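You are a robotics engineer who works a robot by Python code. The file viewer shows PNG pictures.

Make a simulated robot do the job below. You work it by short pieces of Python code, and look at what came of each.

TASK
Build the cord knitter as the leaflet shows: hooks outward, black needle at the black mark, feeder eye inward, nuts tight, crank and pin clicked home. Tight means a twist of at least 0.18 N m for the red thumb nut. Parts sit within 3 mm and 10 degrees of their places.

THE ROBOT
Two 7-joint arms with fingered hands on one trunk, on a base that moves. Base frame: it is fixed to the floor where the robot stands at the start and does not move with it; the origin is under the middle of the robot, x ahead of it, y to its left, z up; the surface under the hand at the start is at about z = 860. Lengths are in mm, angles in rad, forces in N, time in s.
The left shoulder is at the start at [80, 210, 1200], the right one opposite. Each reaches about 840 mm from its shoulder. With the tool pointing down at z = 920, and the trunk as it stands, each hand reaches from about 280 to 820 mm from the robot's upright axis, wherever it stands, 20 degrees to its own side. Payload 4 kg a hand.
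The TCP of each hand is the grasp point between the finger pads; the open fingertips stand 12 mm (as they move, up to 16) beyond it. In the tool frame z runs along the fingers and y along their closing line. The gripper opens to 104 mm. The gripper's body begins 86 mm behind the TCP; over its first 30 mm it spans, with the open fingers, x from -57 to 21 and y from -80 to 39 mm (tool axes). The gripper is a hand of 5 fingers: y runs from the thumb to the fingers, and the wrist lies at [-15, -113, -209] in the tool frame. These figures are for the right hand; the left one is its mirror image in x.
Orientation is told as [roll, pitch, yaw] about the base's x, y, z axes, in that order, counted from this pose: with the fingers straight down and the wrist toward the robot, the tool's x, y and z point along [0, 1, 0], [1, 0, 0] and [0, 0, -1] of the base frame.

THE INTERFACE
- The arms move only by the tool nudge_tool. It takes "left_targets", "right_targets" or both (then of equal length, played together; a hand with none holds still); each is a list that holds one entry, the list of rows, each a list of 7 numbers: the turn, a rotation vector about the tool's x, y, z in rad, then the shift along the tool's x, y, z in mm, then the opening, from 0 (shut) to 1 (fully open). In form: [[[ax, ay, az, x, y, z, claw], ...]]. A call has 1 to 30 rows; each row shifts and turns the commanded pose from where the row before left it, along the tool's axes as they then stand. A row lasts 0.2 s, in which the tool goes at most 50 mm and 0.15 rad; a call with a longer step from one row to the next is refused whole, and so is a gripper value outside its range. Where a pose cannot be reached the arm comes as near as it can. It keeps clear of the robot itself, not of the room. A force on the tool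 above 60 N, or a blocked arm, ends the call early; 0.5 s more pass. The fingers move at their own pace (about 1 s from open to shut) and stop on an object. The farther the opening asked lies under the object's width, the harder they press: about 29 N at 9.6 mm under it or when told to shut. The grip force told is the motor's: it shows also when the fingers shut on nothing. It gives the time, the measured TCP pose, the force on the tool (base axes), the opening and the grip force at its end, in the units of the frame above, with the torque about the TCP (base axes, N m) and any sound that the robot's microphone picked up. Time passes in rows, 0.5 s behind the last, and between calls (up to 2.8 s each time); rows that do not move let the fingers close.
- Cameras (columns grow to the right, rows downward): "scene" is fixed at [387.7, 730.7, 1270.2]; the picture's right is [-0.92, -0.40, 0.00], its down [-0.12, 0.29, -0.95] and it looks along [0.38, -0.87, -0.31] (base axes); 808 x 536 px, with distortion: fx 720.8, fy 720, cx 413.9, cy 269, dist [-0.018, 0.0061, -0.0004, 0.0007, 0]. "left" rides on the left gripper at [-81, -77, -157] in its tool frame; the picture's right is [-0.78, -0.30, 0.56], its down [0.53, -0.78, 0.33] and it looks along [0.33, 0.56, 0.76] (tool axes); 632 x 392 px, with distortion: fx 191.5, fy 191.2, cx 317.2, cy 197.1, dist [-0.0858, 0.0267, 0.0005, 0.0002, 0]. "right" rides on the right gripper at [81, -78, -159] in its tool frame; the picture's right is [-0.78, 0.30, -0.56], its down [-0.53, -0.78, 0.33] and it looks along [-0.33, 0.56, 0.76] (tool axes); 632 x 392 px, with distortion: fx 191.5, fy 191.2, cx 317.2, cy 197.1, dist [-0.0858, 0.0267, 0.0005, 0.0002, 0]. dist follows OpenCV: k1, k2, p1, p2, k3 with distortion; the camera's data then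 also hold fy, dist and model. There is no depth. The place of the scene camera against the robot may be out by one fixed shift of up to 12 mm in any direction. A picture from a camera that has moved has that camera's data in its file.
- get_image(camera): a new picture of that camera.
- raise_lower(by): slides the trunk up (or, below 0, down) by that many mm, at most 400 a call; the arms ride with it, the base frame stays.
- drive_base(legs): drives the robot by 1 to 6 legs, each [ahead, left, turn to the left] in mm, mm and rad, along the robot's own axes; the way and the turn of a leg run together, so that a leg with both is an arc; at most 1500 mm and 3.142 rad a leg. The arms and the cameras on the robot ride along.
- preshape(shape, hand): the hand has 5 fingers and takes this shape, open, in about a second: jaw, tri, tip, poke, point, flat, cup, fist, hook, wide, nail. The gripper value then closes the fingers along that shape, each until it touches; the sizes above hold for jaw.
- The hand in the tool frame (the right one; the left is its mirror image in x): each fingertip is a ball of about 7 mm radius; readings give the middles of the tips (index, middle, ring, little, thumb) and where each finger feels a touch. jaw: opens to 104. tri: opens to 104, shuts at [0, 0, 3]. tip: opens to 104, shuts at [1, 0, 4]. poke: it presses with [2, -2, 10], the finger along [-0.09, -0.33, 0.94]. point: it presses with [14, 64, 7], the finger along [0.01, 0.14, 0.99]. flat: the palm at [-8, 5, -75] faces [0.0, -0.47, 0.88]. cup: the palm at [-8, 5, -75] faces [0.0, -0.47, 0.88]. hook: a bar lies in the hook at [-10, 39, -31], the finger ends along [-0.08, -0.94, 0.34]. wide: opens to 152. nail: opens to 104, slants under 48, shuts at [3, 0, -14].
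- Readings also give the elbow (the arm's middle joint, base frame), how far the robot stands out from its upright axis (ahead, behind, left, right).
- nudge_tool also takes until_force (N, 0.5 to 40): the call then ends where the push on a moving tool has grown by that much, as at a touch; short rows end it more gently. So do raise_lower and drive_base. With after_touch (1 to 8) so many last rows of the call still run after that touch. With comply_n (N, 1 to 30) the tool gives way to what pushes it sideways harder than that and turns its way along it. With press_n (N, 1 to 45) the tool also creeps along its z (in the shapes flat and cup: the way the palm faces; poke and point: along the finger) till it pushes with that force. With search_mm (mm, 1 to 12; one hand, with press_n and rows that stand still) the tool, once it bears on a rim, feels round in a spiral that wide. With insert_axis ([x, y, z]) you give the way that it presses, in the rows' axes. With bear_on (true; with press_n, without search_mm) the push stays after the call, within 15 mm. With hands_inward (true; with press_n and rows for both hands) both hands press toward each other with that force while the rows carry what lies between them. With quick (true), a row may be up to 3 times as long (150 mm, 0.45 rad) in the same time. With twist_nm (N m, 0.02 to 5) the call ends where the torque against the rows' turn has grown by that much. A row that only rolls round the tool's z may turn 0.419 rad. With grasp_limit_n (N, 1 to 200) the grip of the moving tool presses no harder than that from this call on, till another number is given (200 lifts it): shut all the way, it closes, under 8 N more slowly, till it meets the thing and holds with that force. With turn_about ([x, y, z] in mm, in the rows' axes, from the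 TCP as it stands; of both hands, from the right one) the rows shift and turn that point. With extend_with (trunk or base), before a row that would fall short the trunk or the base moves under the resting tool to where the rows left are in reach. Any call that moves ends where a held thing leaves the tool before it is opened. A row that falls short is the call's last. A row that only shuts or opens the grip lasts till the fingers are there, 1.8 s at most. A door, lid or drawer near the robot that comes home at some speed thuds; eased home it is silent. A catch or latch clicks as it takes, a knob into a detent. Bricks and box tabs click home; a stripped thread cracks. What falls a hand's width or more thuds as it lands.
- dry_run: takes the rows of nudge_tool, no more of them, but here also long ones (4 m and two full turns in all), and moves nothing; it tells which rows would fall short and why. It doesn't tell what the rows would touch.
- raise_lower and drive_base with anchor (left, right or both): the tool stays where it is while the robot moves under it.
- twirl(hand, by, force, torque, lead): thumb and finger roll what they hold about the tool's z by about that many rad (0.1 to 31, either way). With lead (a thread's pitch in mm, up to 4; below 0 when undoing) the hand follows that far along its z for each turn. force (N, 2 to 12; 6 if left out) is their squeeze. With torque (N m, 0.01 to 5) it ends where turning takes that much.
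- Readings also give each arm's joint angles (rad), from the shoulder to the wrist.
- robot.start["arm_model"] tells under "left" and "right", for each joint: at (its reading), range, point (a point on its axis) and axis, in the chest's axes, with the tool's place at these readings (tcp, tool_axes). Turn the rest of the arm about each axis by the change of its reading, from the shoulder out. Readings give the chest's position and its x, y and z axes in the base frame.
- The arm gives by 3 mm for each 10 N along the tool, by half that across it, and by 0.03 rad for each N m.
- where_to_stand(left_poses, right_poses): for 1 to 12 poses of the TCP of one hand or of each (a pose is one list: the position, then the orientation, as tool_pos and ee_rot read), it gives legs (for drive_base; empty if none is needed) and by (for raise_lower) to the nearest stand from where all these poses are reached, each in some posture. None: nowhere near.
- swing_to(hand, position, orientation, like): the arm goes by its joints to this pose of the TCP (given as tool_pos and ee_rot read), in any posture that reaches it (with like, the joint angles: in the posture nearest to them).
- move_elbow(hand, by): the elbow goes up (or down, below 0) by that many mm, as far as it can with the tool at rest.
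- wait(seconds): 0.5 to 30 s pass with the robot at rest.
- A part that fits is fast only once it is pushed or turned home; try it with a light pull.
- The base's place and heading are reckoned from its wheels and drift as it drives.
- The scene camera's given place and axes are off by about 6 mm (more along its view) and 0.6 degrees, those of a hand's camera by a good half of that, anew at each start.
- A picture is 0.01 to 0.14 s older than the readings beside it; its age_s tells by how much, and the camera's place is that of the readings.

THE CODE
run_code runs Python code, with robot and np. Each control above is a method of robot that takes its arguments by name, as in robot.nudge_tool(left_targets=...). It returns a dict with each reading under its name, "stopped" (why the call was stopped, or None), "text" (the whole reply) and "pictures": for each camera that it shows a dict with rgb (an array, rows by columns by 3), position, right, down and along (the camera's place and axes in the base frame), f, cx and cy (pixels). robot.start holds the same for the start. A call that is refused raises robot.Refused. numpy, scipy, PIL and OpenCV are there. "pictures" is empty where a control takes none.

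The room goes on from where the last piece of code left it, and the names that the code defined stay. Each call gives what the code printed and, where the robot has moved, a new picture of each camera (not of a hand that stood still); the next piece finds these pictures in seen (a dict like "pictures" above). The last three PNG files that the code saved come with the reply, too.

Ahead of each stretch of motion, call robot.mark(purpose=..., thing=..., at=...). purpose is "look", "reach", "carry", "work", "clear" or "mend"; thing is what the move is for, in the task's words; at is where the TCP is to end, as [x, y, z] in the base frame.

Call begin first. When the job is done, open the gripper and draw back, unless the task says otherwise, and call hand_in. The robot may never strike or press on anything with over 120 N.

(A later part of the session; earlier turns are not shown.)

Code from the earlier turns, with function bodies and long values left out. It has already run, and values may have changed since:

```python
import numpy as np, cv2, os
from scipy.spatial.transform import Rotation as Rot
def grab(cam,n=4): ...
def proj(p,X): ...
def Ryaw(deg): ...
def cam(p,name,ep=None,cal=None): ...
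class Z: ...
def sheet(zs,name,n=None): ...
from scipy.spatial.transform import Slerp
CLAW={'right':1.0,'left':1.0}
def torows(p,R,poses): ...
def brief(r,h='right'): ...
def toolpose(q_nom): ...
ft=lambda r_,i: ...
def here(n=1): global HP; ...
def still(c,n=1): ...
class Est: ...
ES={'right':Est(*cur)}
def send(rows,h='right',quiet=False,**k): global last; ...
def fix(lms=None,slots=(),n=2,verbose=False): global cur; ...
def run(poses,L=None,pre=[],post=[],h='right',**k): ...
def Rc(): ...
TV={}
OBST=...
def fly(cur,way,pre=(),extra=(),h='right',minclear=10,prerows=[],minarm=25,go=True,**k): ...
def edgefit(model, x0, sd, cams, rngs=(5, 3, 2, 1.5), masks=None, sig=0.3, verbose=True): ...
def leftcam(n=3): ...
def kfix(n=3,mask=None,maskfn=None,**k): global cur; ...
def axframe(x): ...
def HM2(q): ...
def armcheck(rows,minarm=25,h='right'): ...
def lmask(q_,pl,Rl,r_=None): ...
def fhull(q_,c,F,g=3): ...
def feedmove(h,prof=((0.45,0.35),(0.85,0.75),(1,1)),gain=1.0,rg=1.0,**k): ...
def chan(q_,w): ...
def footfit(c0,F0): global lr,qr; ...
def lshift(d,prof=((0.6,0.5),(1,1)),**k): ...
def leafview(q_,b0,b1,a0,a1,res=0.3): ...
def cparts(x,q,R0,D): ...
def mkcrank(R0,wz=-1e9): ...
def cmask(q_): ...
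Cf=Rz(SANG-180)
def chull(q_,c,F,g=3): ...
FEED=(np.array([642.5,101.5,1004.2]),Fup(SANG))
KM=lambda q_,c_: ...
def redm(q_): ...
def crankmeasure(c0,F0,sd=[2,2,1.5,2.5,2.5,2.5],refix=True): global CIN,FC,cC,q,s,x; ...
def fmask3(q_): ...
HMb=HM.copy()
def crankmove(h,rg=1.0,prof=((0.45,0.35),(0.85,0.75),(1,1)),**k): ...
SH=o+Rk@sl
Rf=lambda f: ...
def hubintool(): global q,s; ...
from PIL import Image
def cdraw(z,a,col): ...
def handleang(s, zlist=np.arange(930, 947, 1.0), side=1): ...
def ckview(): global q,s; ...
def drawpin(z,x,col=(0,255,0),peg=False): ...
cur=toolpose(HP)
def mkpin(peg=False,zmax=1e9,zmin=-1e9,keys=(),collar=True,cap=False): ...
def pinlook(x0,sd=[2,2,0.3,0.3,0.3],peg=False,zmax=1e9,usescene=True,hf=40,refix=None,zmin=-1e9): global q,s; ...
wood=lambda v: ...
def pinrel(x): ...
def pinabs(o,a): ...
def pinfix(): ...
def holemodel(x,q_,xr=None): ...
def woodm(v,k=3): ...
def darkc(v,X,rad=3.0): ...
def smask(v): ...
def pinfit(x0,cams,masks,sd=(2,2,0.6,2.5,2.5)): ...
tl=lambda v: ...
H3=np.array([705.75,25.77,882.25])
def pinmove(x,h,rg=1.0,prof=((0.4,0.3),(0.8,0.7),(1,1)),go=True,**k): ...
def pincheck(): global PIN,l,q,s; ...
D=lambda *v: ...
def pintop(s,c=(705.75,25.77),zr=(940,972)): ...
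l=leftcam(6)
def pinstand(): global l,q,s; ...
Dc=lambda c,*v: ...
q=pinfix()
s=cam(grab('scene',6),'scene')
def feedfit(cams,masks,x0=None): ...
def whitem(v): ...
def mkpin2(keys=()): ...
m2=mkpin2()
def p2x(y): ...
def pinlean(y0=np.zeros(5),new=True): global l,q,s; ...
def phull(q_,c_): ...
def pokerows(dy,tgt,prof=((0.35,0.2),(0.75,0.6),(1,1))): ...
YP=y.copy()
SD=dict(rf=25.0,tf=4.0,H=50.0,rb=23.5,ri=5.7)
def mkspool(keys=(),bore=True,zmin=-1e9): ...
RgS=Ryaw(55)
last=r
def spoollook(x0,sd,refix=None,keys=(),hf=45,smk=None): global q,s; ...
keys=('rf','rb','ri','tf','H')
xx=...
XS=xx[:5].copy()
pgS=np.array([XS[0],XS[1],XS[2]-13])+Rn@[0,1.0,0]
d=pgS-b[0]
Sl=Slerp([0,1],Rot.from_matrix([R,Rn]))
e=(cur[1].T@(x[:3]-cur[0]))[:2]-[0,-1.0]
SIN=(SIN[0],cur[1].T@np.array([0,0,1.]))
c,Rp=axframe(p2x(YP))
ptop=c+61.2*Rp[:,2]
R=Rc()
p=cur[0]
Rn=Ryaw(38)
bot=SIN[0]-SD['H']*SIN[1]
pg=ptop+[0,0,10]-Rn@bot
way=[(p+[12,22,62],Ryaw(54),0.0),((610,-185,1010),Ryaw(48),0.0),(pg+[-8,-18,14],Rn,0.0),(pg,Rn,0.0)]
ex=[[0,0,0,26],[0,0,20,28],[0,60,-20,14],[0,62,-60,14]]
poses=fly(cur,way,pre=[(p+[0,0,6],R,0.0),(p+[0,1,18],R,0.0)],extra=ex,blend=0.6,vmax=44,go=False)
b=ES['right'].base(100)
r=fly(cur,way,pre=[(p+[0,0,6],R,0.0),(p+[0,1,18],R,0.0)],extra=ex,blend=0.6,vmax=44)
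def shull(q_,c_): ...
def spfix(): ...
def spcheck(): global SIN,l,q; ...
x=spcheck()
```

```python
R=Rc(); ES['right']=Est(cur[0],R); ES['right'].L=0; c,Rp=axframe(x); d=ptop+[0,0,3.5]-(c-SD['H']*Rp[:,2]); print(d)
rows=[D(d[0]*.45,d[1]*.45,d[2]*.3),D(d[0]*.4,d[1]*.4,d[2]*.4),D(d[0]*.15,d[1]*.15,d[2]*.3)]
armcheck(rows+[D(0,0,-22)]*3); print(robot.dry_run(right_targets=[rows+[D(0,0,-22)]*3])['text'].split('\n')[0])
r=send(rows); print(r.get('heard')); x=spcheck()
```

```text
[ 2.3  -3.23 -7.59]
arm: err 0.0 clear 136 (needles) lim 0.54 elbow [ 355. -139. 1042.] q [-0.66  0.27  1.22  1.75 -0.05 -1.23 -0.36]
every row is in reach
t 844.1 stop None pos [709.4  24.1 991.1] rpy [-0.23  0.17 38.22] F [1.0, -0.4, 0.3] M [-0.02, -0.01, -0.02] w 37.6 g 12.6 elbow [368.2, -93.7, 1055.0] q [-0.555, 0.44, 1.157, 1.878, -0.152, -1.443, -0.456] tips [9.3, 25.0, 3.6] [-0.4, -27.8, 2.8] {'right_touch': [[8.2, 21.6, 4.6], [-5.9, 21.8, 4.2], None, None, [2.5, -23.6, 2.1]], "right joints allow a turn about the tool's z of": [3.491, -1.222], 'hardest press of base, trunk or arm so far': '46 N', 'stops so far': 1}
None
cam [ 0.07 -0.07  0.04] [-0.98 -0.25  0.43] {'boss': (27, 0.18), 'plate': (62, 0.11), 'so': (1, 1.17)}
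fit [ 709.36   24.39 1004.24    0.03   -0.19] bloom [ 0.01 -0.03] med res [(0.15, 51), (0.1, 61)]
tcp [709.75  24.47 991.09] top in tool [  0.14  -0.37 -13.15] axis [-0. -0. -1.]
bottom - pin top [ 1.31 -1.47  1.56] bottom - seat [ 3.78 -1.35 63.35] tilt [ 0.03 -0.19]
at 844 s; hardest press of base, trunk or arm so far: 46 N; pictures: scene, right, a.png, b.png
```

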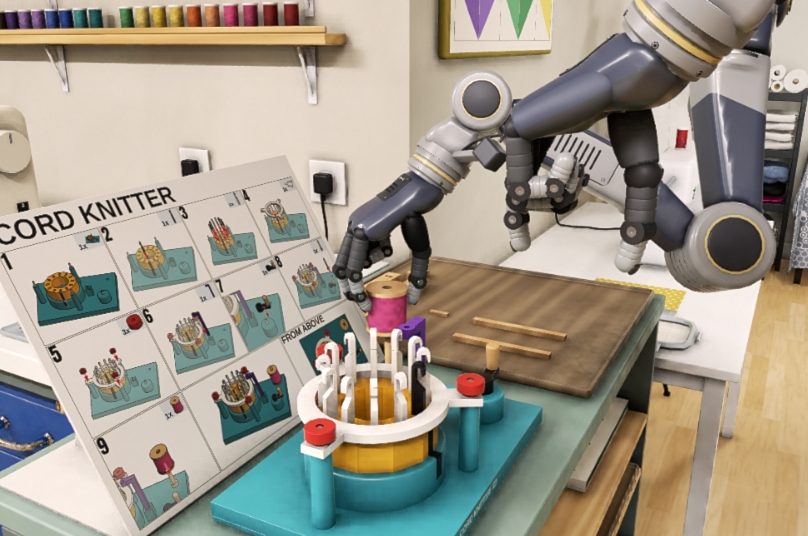

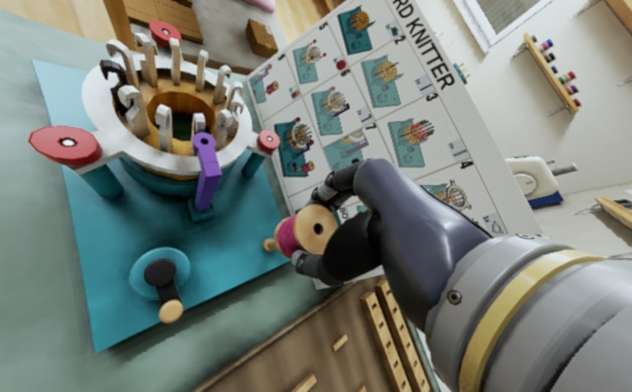

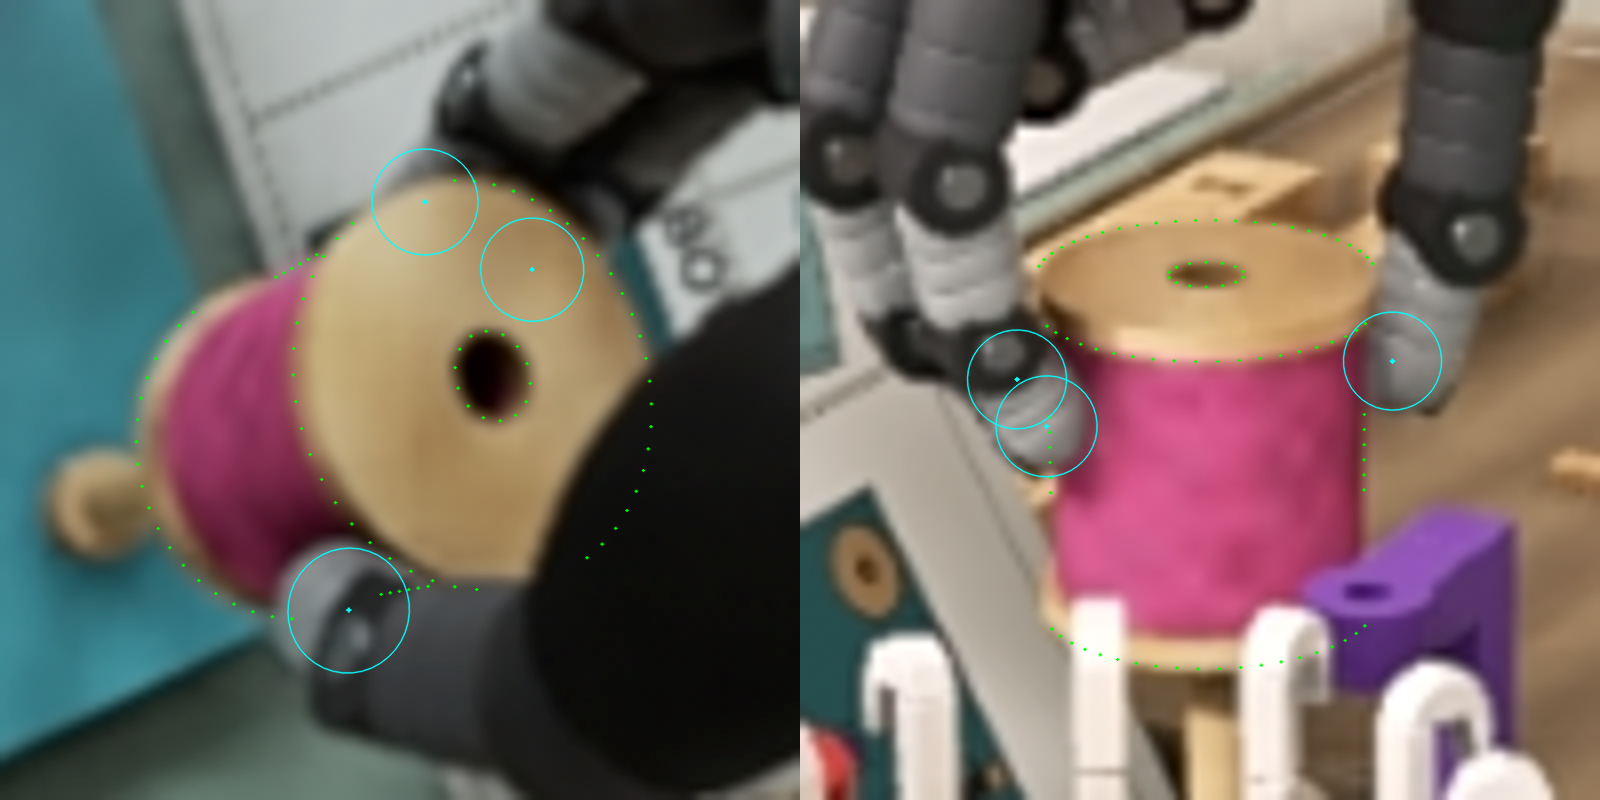

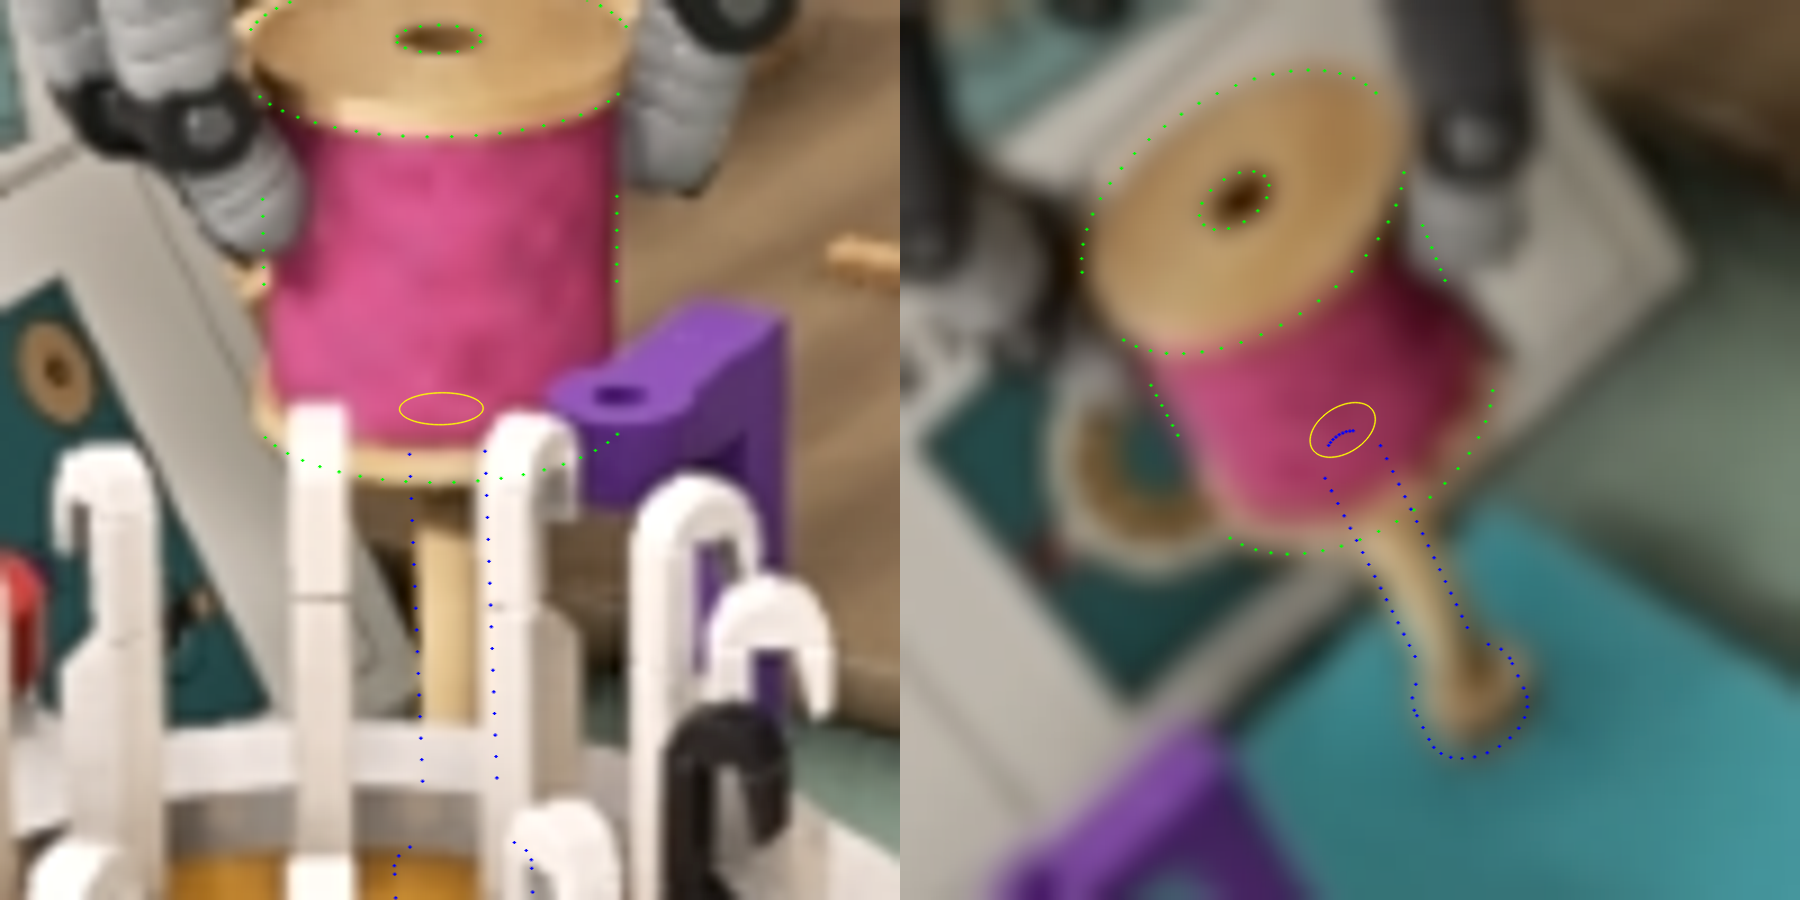

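```python
r=send([D(-0.8,0.7,0.1),D(-0.65,0.55,-0.2),D(0,0,-1.5),D(0,0,-2),D(0,0,-2.5),D(-0.1,0,-3.5),D(-0.2,0,-4.5)],until_force=3); print(r.get('heard'),r.get('right_touch')); x=spcheck()
```

```text
t 845.9 stop None pos [708.2  24.6 976.9] rpy [-0.23  0.17 38.22] F [-0.2, 0.4, 0.9] M [0.0, 0.01, 0.0] w 37.8 g 12.6 elbow [364.4, -103.7, 1049.0] q [-0.586, 0.393, 1.176, 1.857, -0.122, -1.396, -0.428] tips [9.3, 25.0, 3.6] [-0.4, -27.8, 2.8] {'right_touch': [[7.5, 20.7, 4.3], [-6.2, 21.7, 4.2], None, None, [1.9, -23.5, 3.0]], "right joints allow a turn about the tool's z of": [3.491, -1.222], 'hardest press of base, trunk or arm so far': '46 N', 'stops so far': 1}
None [[7.5, 20.7, 4.3], [-6.2, 21.7, 4.2], None, None, [1.9, -23.5, 3.0]]
cam [ 0.09 -0.05 -0.04] [-0.78 -0.88  0.44] {'boss': (28, 0.17), 'plate': (60, 0.09), 'so': (3, 0.66)}
fit [707.72  24.3  989.73   0.64   0.6 ] bloom [-0.03 -0.01] med res [(0.2, 52), (0.14, 62)]
tcp [708.03  24.52 976.37] top in tool [ -0.02  -0.39 -13.36] axis [-0.02  0.   -1.  ]
bottom - pin top [ -1.02  -1.04 -12.95] bottom - seat [ 1.45 -0.92 48.84] tilt [0.64 0.6 ]
at 846 s; hardest press of base, trunk or arm so far: 46 N; pictures: scene, right, a.png, b.png
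```

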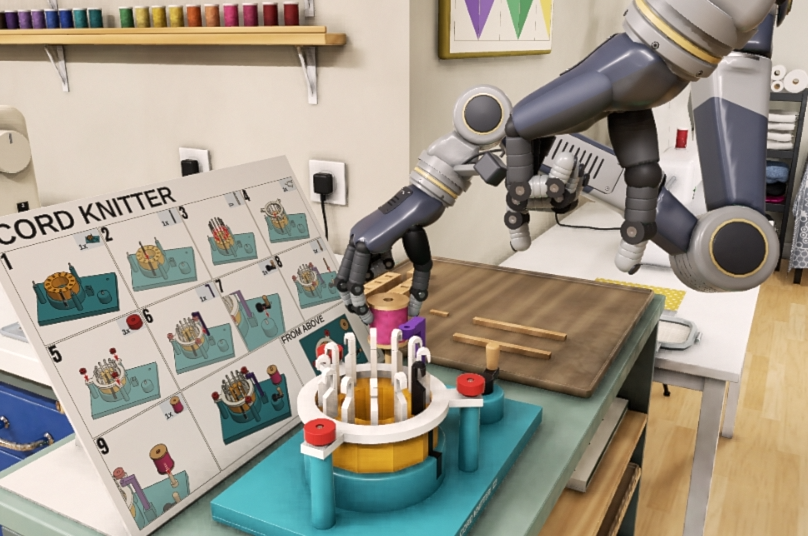

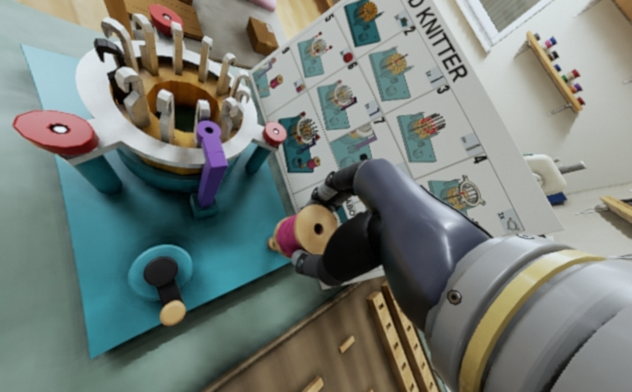

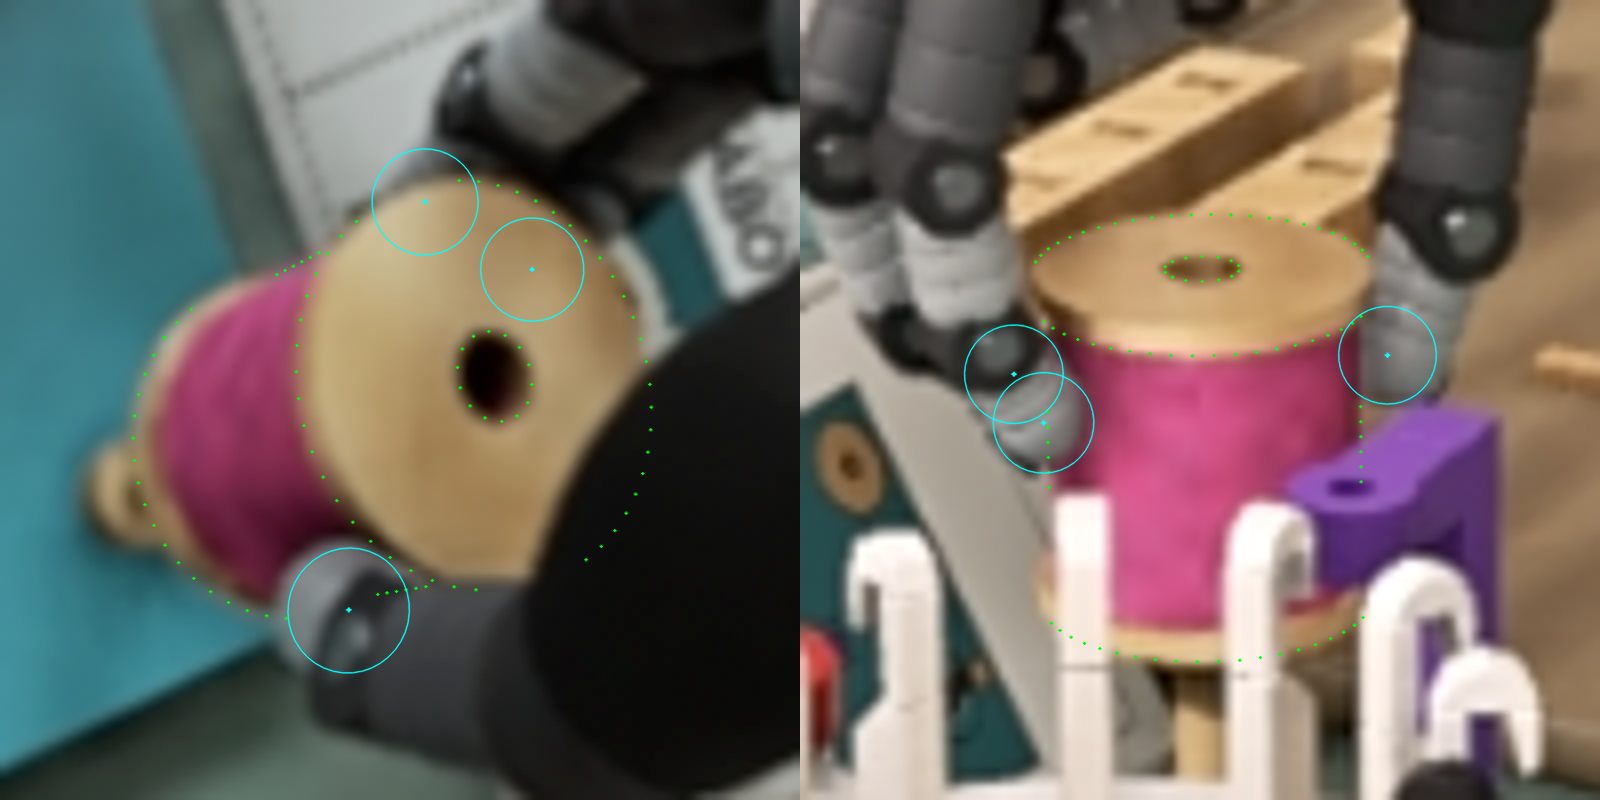

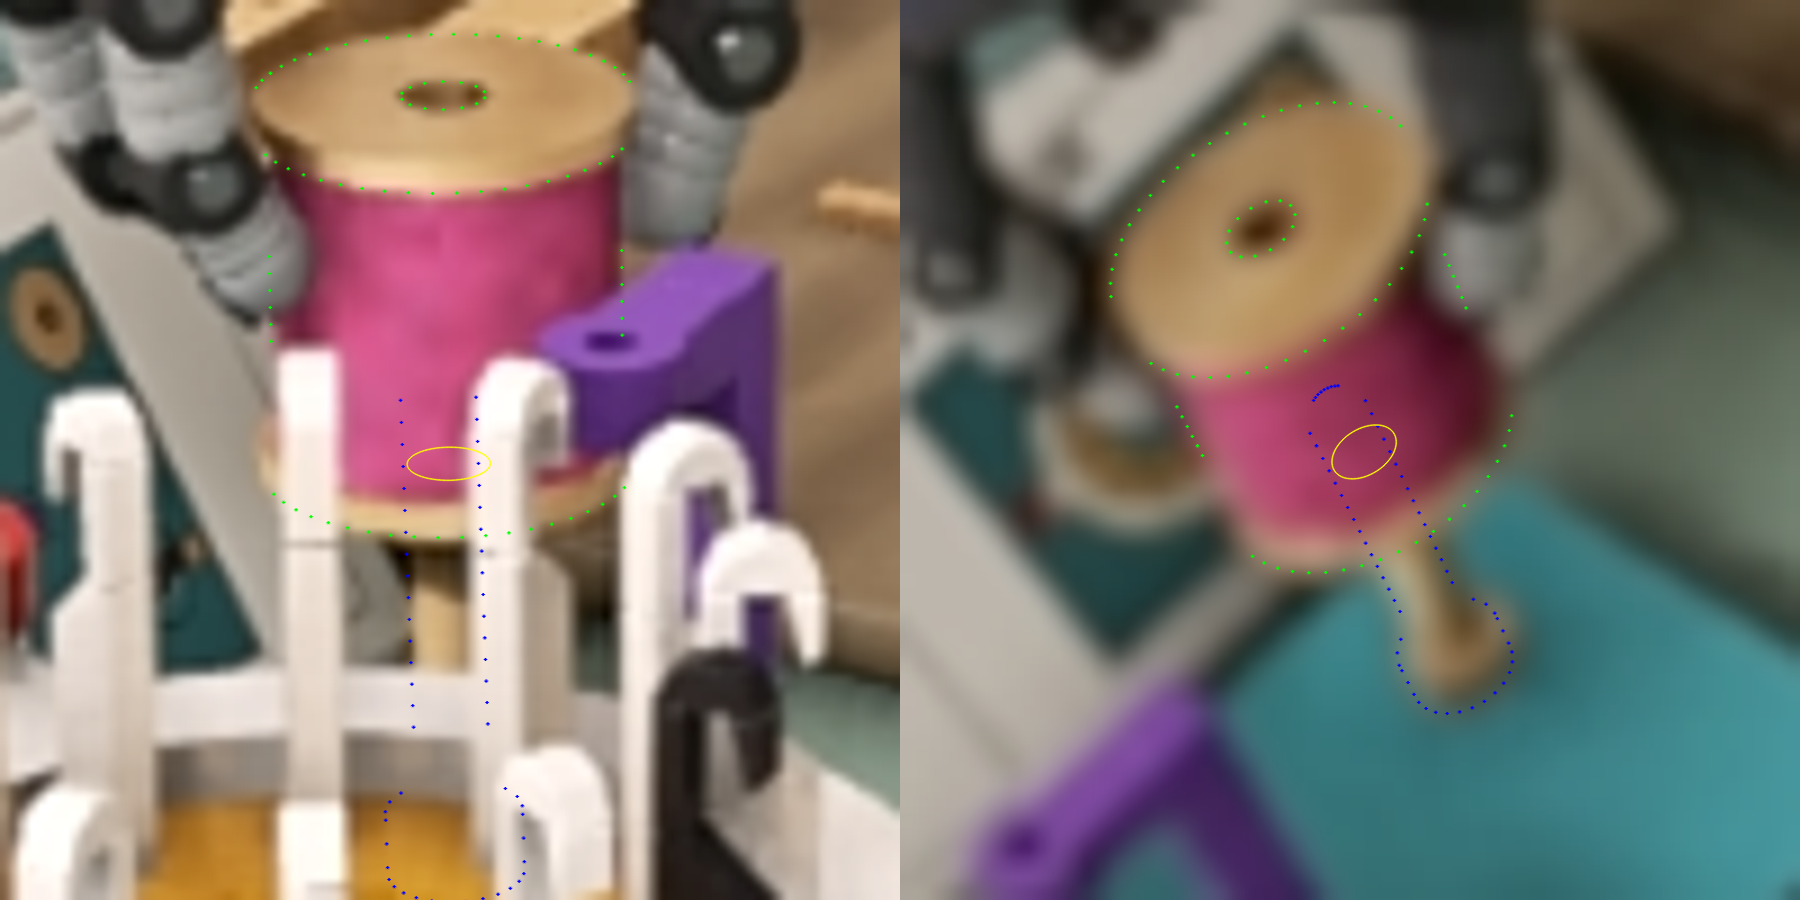

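```python
rows=[D(-0.3,0.25,-5)]*4+[D(-0.15,0.05,-5)]*4+[D(0,0,-4),D(0,0,-3),D(0,0,-2.5),D(0,0,-2),D(0,0,-2)]
r=send(rows,until_force=4); print(r.get('heard'),r.get('right_touch')); x=spcheck()
```

```text
t 849.1 stop stopped in row 13 (right hand): the force on the tool changed by as much as was asked; the commanded pose now lies on the row's line, as far along as the tool got pos [705.4  24.4 928.3] rpy [-0.23  0.17 38.22] F [-0.1, 0.9, 0.3] M [0.0, 0.04, -0.01] w 37.8 g 11.9 elbow [356.7, -144.1, 1039.7] q [-0.674, 0.262, 1.22, 1.766, -0.044, -1.237, -0.347] tips [9.3, 25.0, 3.6] [-0.4, -27.8, 2.8] {'right_touch': [[7.9, 20.4, 3.8], [-5.7, 22.1, 4.4], None, None, [1.1, -22.5, 3.5]], "right joints allow a turn about the tool's z of": [3.316, -3.316], 'hardest press of base, trunk or arm so far': '46 N', 'stops so far': 1, 'stopped in row 13 (right hand)': "the force on the tool changed by as much as was asked; the commanded pose now lies on the row's line, as far along as the tool got"}
None [[7.9, 20.4, 3.8], [-5.7, 22.1, 4.4], None, None, [1.1, -22.5, 3.5]]
cam [ 0.18 -0.01  0.02] [ 0.4   0.63 -0.45] {'boss': (22, 0.19), 'plate': (45, 0.14), 'so': (2, 0.99)}
fit [705.92  25.55 941.69   0.73   0.82] bloom [0.11 0.01] med res [(0.29, 49), (0.18, 19)]
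tcp [705.88  25.72 928.35] top in tool [ -0.2   -0.09 -13.33] axis [-0.02  0.   -1.  ]
bottom - pin top [ -3.02   0.29 -60.98] bottom - seat [-0.55  0.41  0.81] tilt [0.73 0.82]
at 849 s; hardest press of base, trunk or arm so far: 46 N; pictures: scene, right, a.png, b.png
```

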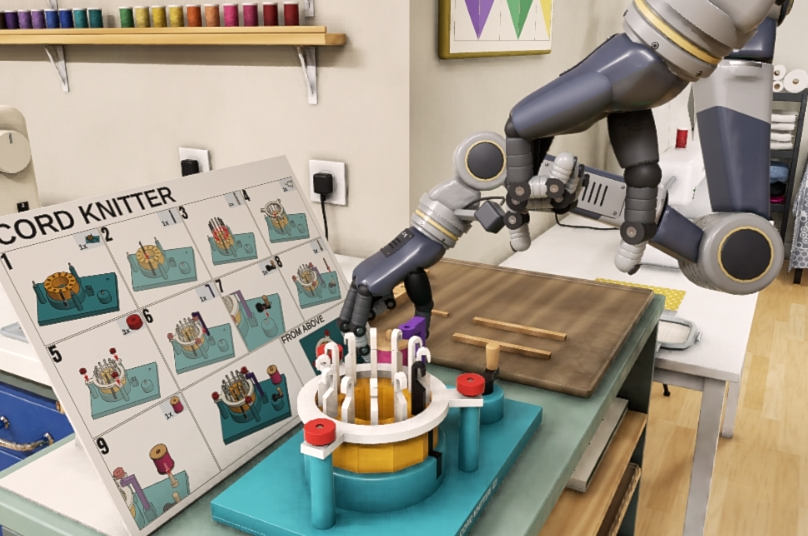

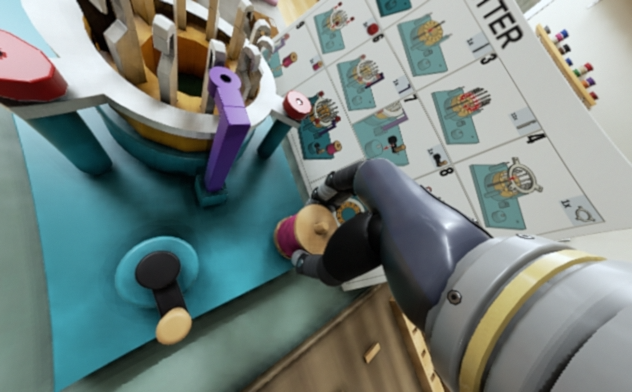

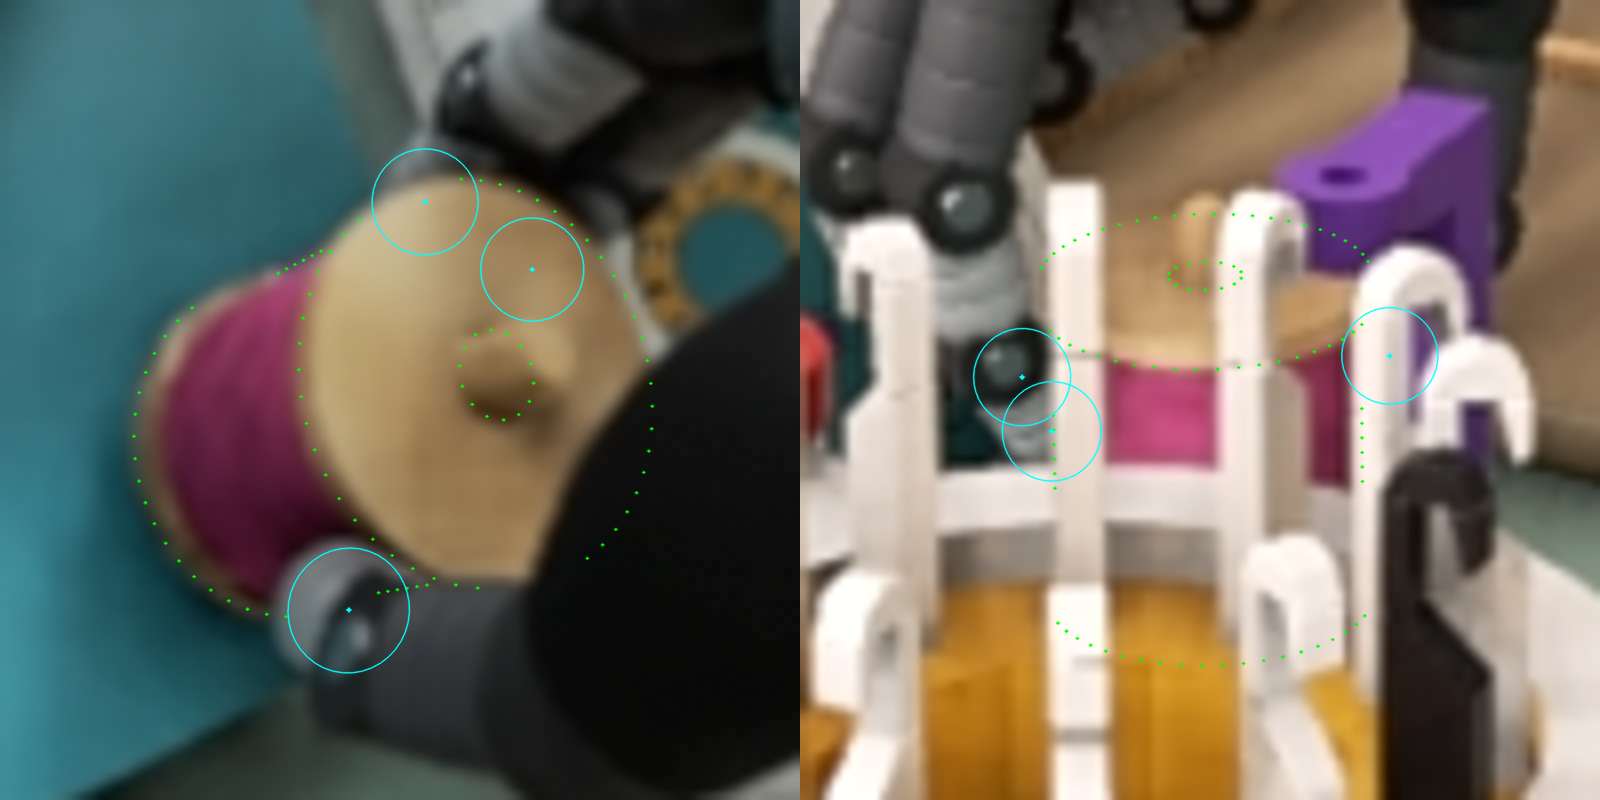

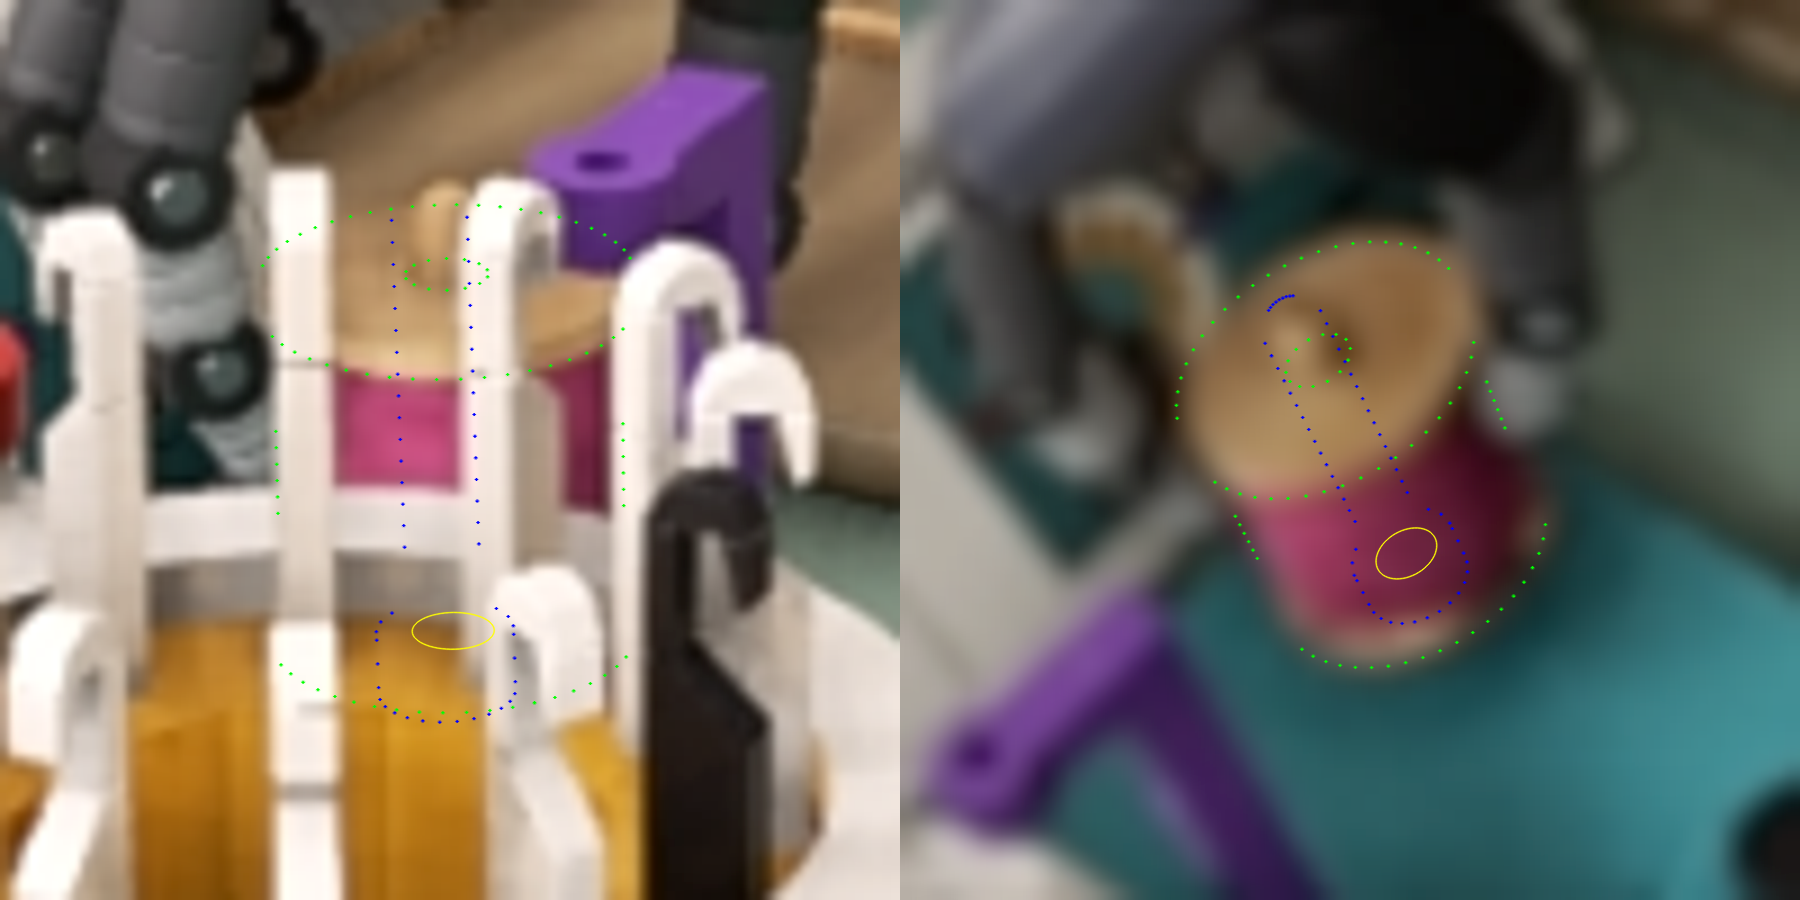

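```python
XSP=x.copy(); p=cur[0]; pe=np.array([575,-165,1065.]); robot.mark(purpose='clear',thing='spool',at=pe.tolist())
r=send(still(0.6),quiet=True); t=r.get('right_touch'); print(t,r.get('heard'),r['right_gripper_width'],r['right_contact_force'],r['right_fingertips'])
q=spfix(); q_=q; x=spoollook(XSP,[1.5,1.5,0.7,1.5,1.5],refix=lambda:q_,smk=lambda v:whitem(v)|fhull(v,*FEED,g=1),hf=50)
if (t and any(a is not None for a in t)) or r.get('heard'): raise RuntimeError('touch')
R=Rc(); ES['right']=Est(cur[0],R); ES['right'].L=0; p=cur[0]
way=[(p+[0,-1,62],R,0.6),(pe,Ryaw(38),0.7)]
r=fly(cur,way,pre=[(p+[0,0,8],R,0.6),(p+[0,0,26],R,0.6)],extra=[[0,60,-20,14],[0,62,-60,14]],blend=0.55,vmax=42); print(r.get('heard'),r.get('right_touch'))
s=cam(grab('scene',8),'scene'); q=cam(grab('right',8),'right'); l=leftcam(8)
Image.fromarray(Z(s,np.array([640,150,930.]),(190,135),5,1.0).im).save('a.png')
Image.fromarray(q['rgb']).resize((1896,1176),Image.LANCZOS).save('b.png')
Image.fromarray(Z(l,np.array([650,140,920.]),(90,75),9,1.1).im).save('c.png')
```

```text
None None 61.8 [0.1, -0.3, 0.2] [[9.2, 37.5, 4.2], [-9.4, 38.9, 4.1], [-24.5, -7.8, -56.6], [-35.7, -7.6, -61.9], [-0.3, -39.4, 2.5]]
cam [ 0.14 -0.02  0.03] [-0.03  0.33 -0.71] {'boss': (23, 0.14), 'plate': (43, 0.12), 'so': (3, 0.59)}
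fit [706.82  25.42 941.82   0.54   1.41] bloom [ 0.08 -0.14] med res [(0.22, 60), (0.4, 23)]
tcp [705.89  25.77 927.89] top in tool [ -0.87   0.53 -13.93] axis [-0.02  0.01 -1.  ]
10 rows; leaflet clearance 41; right hand would fall short: row 9, 10 (row 9: the arm would meet the robot's body; short by 13.0 mm and 0.0 rad; the last pose is in reach with the trunk moved by 50.0 mm; with extend_with the robot looks for a place from which the rows are in reach)
arm: err 1.0 clear 141 (needles) lim 0.01 elbow [ 290. -377. 1095.] q [-0.26 -0.64  1.25  2.56  0.85 -1.53 -0.13]
Traceback (most recent call last):
  File "code343", line 7, in <module>
    r=fly(cur,way,pre=[(p+[0,0,8],R,0.6),(p+[0,0,26],R,0.6)],extra=[[0,60,-20,14],[0,62,-60,14]],blend=0.55,vmax=42); print(r.get('heard'),r.get('right_touch'))
  File "code146", line 16, in fly
    if m<minclear or 'every row' not in t or len(rows)>30 or not ok: raise RuntimeError('path not sent')
                                                                     ^^^^^^^^^^^^^^^^^^^^^^^^^^^^^^^^^^^
RuntimeError: path not sent
at 851 s; hardest press of base, trunk or arm so far: 46 N; pictures: scene, right, a.png
```

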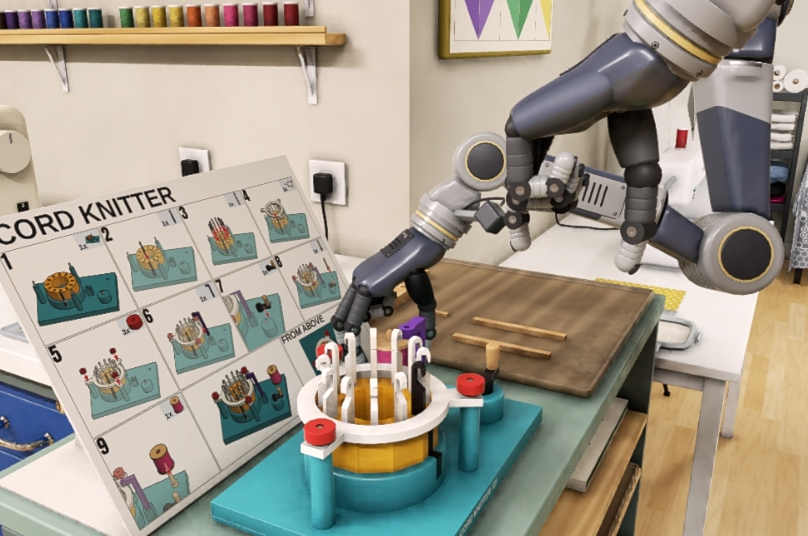

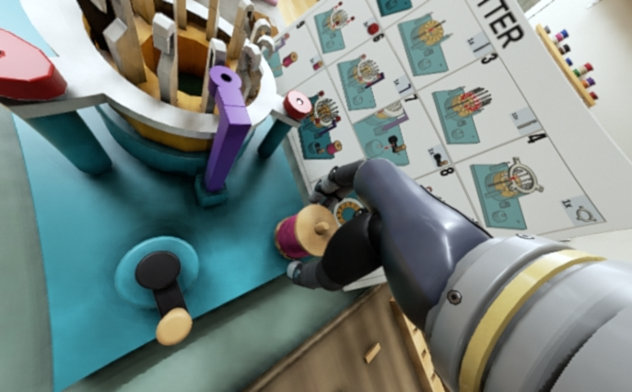

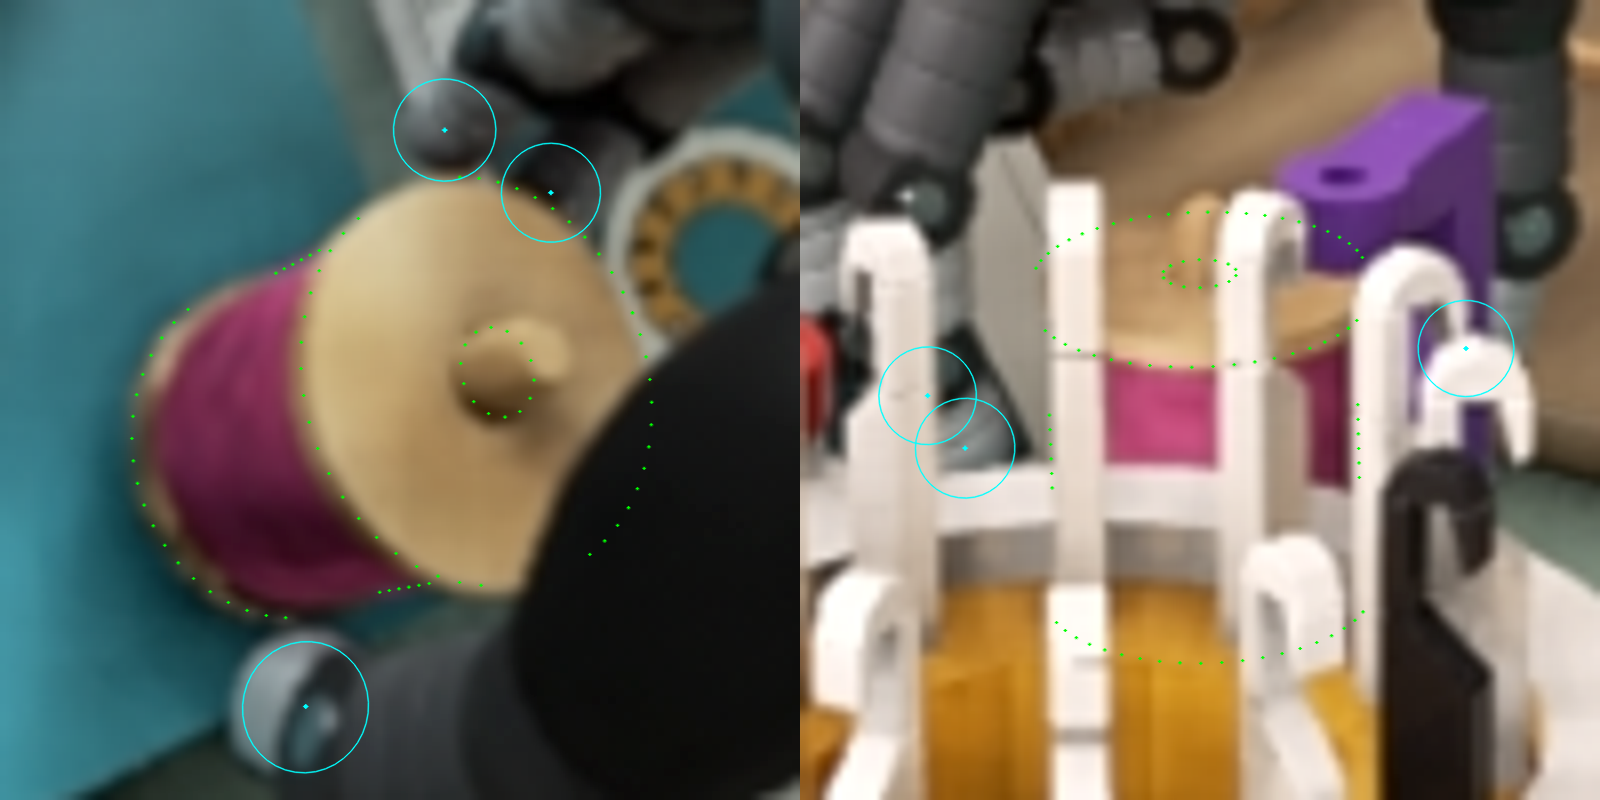

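```python
pe=np.array([655,-140,1050.]); robot.mark(purpose='clear',thing='spool',at=pe.tolist())
way=[(p+[0,-1,62],R,0.6),(pe,Ryaw(38),0.75)]
r=fly(cur,way,pre=[(p+[0,0,8],R,0.6),(p+[0,0,26],R,0.6)],extra=[[0,60,-20,14],[0,62,-60,14]],blend=0.55,vmax=42); print(r.get('heard'),r.get('right_touch'))
s=cam(grab('scene',8),'scene'); here(8); q=cam(HP,'right'); cur=toolpose(HP); l=leftcam(8)
Image.fromarray(Z(s,np.array([640,150,930.]),(190,135),5,1.0).im).save('a.png')
Image.fromarray(q['rgb']).resize((1896,1176),Image.LANCZOS).save('b.png')
Image.fromarray(Z(l,np.array([650,140,920.]),(90,75),9,1.1).im).save('c.png')
```

```text
9 rows; leaflet clearance 41; every row is in reach
arm: err 0.0 clear 82 (table) lim 0.09 elbow [ 388. -133. 1044.] q [-0.25  0.28  1.34  2.3   0.22 -1.92 -0.75]
t 852.8 stop None pos [ 656.1 -141.3 1049.9] rpy [-0.17 -0.11 38.1 ] F [-1.2, 0.2, 0.2] M [0.0, 0.0, -0.01] w 77.1 g 0.0 elbow [390.2, -133.6, 1039.7] q [-0.229, 0.279, 1.325, 2.293, 0.227, -1.916, -0.756] tips [8.9, 44.5, 4.0] [0.6, -46.1, 3.0] {"right joints allow a turn about the tool's z of": [4.363, -0.175], 'hardest press of base, trunk or arm so far': '46 N', 'stops so far': 1}
None None
at 853 s; hardest press of base, trunk or arm so far: 46 N; pictures: scene, right, a.png, b.png, c.png
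```

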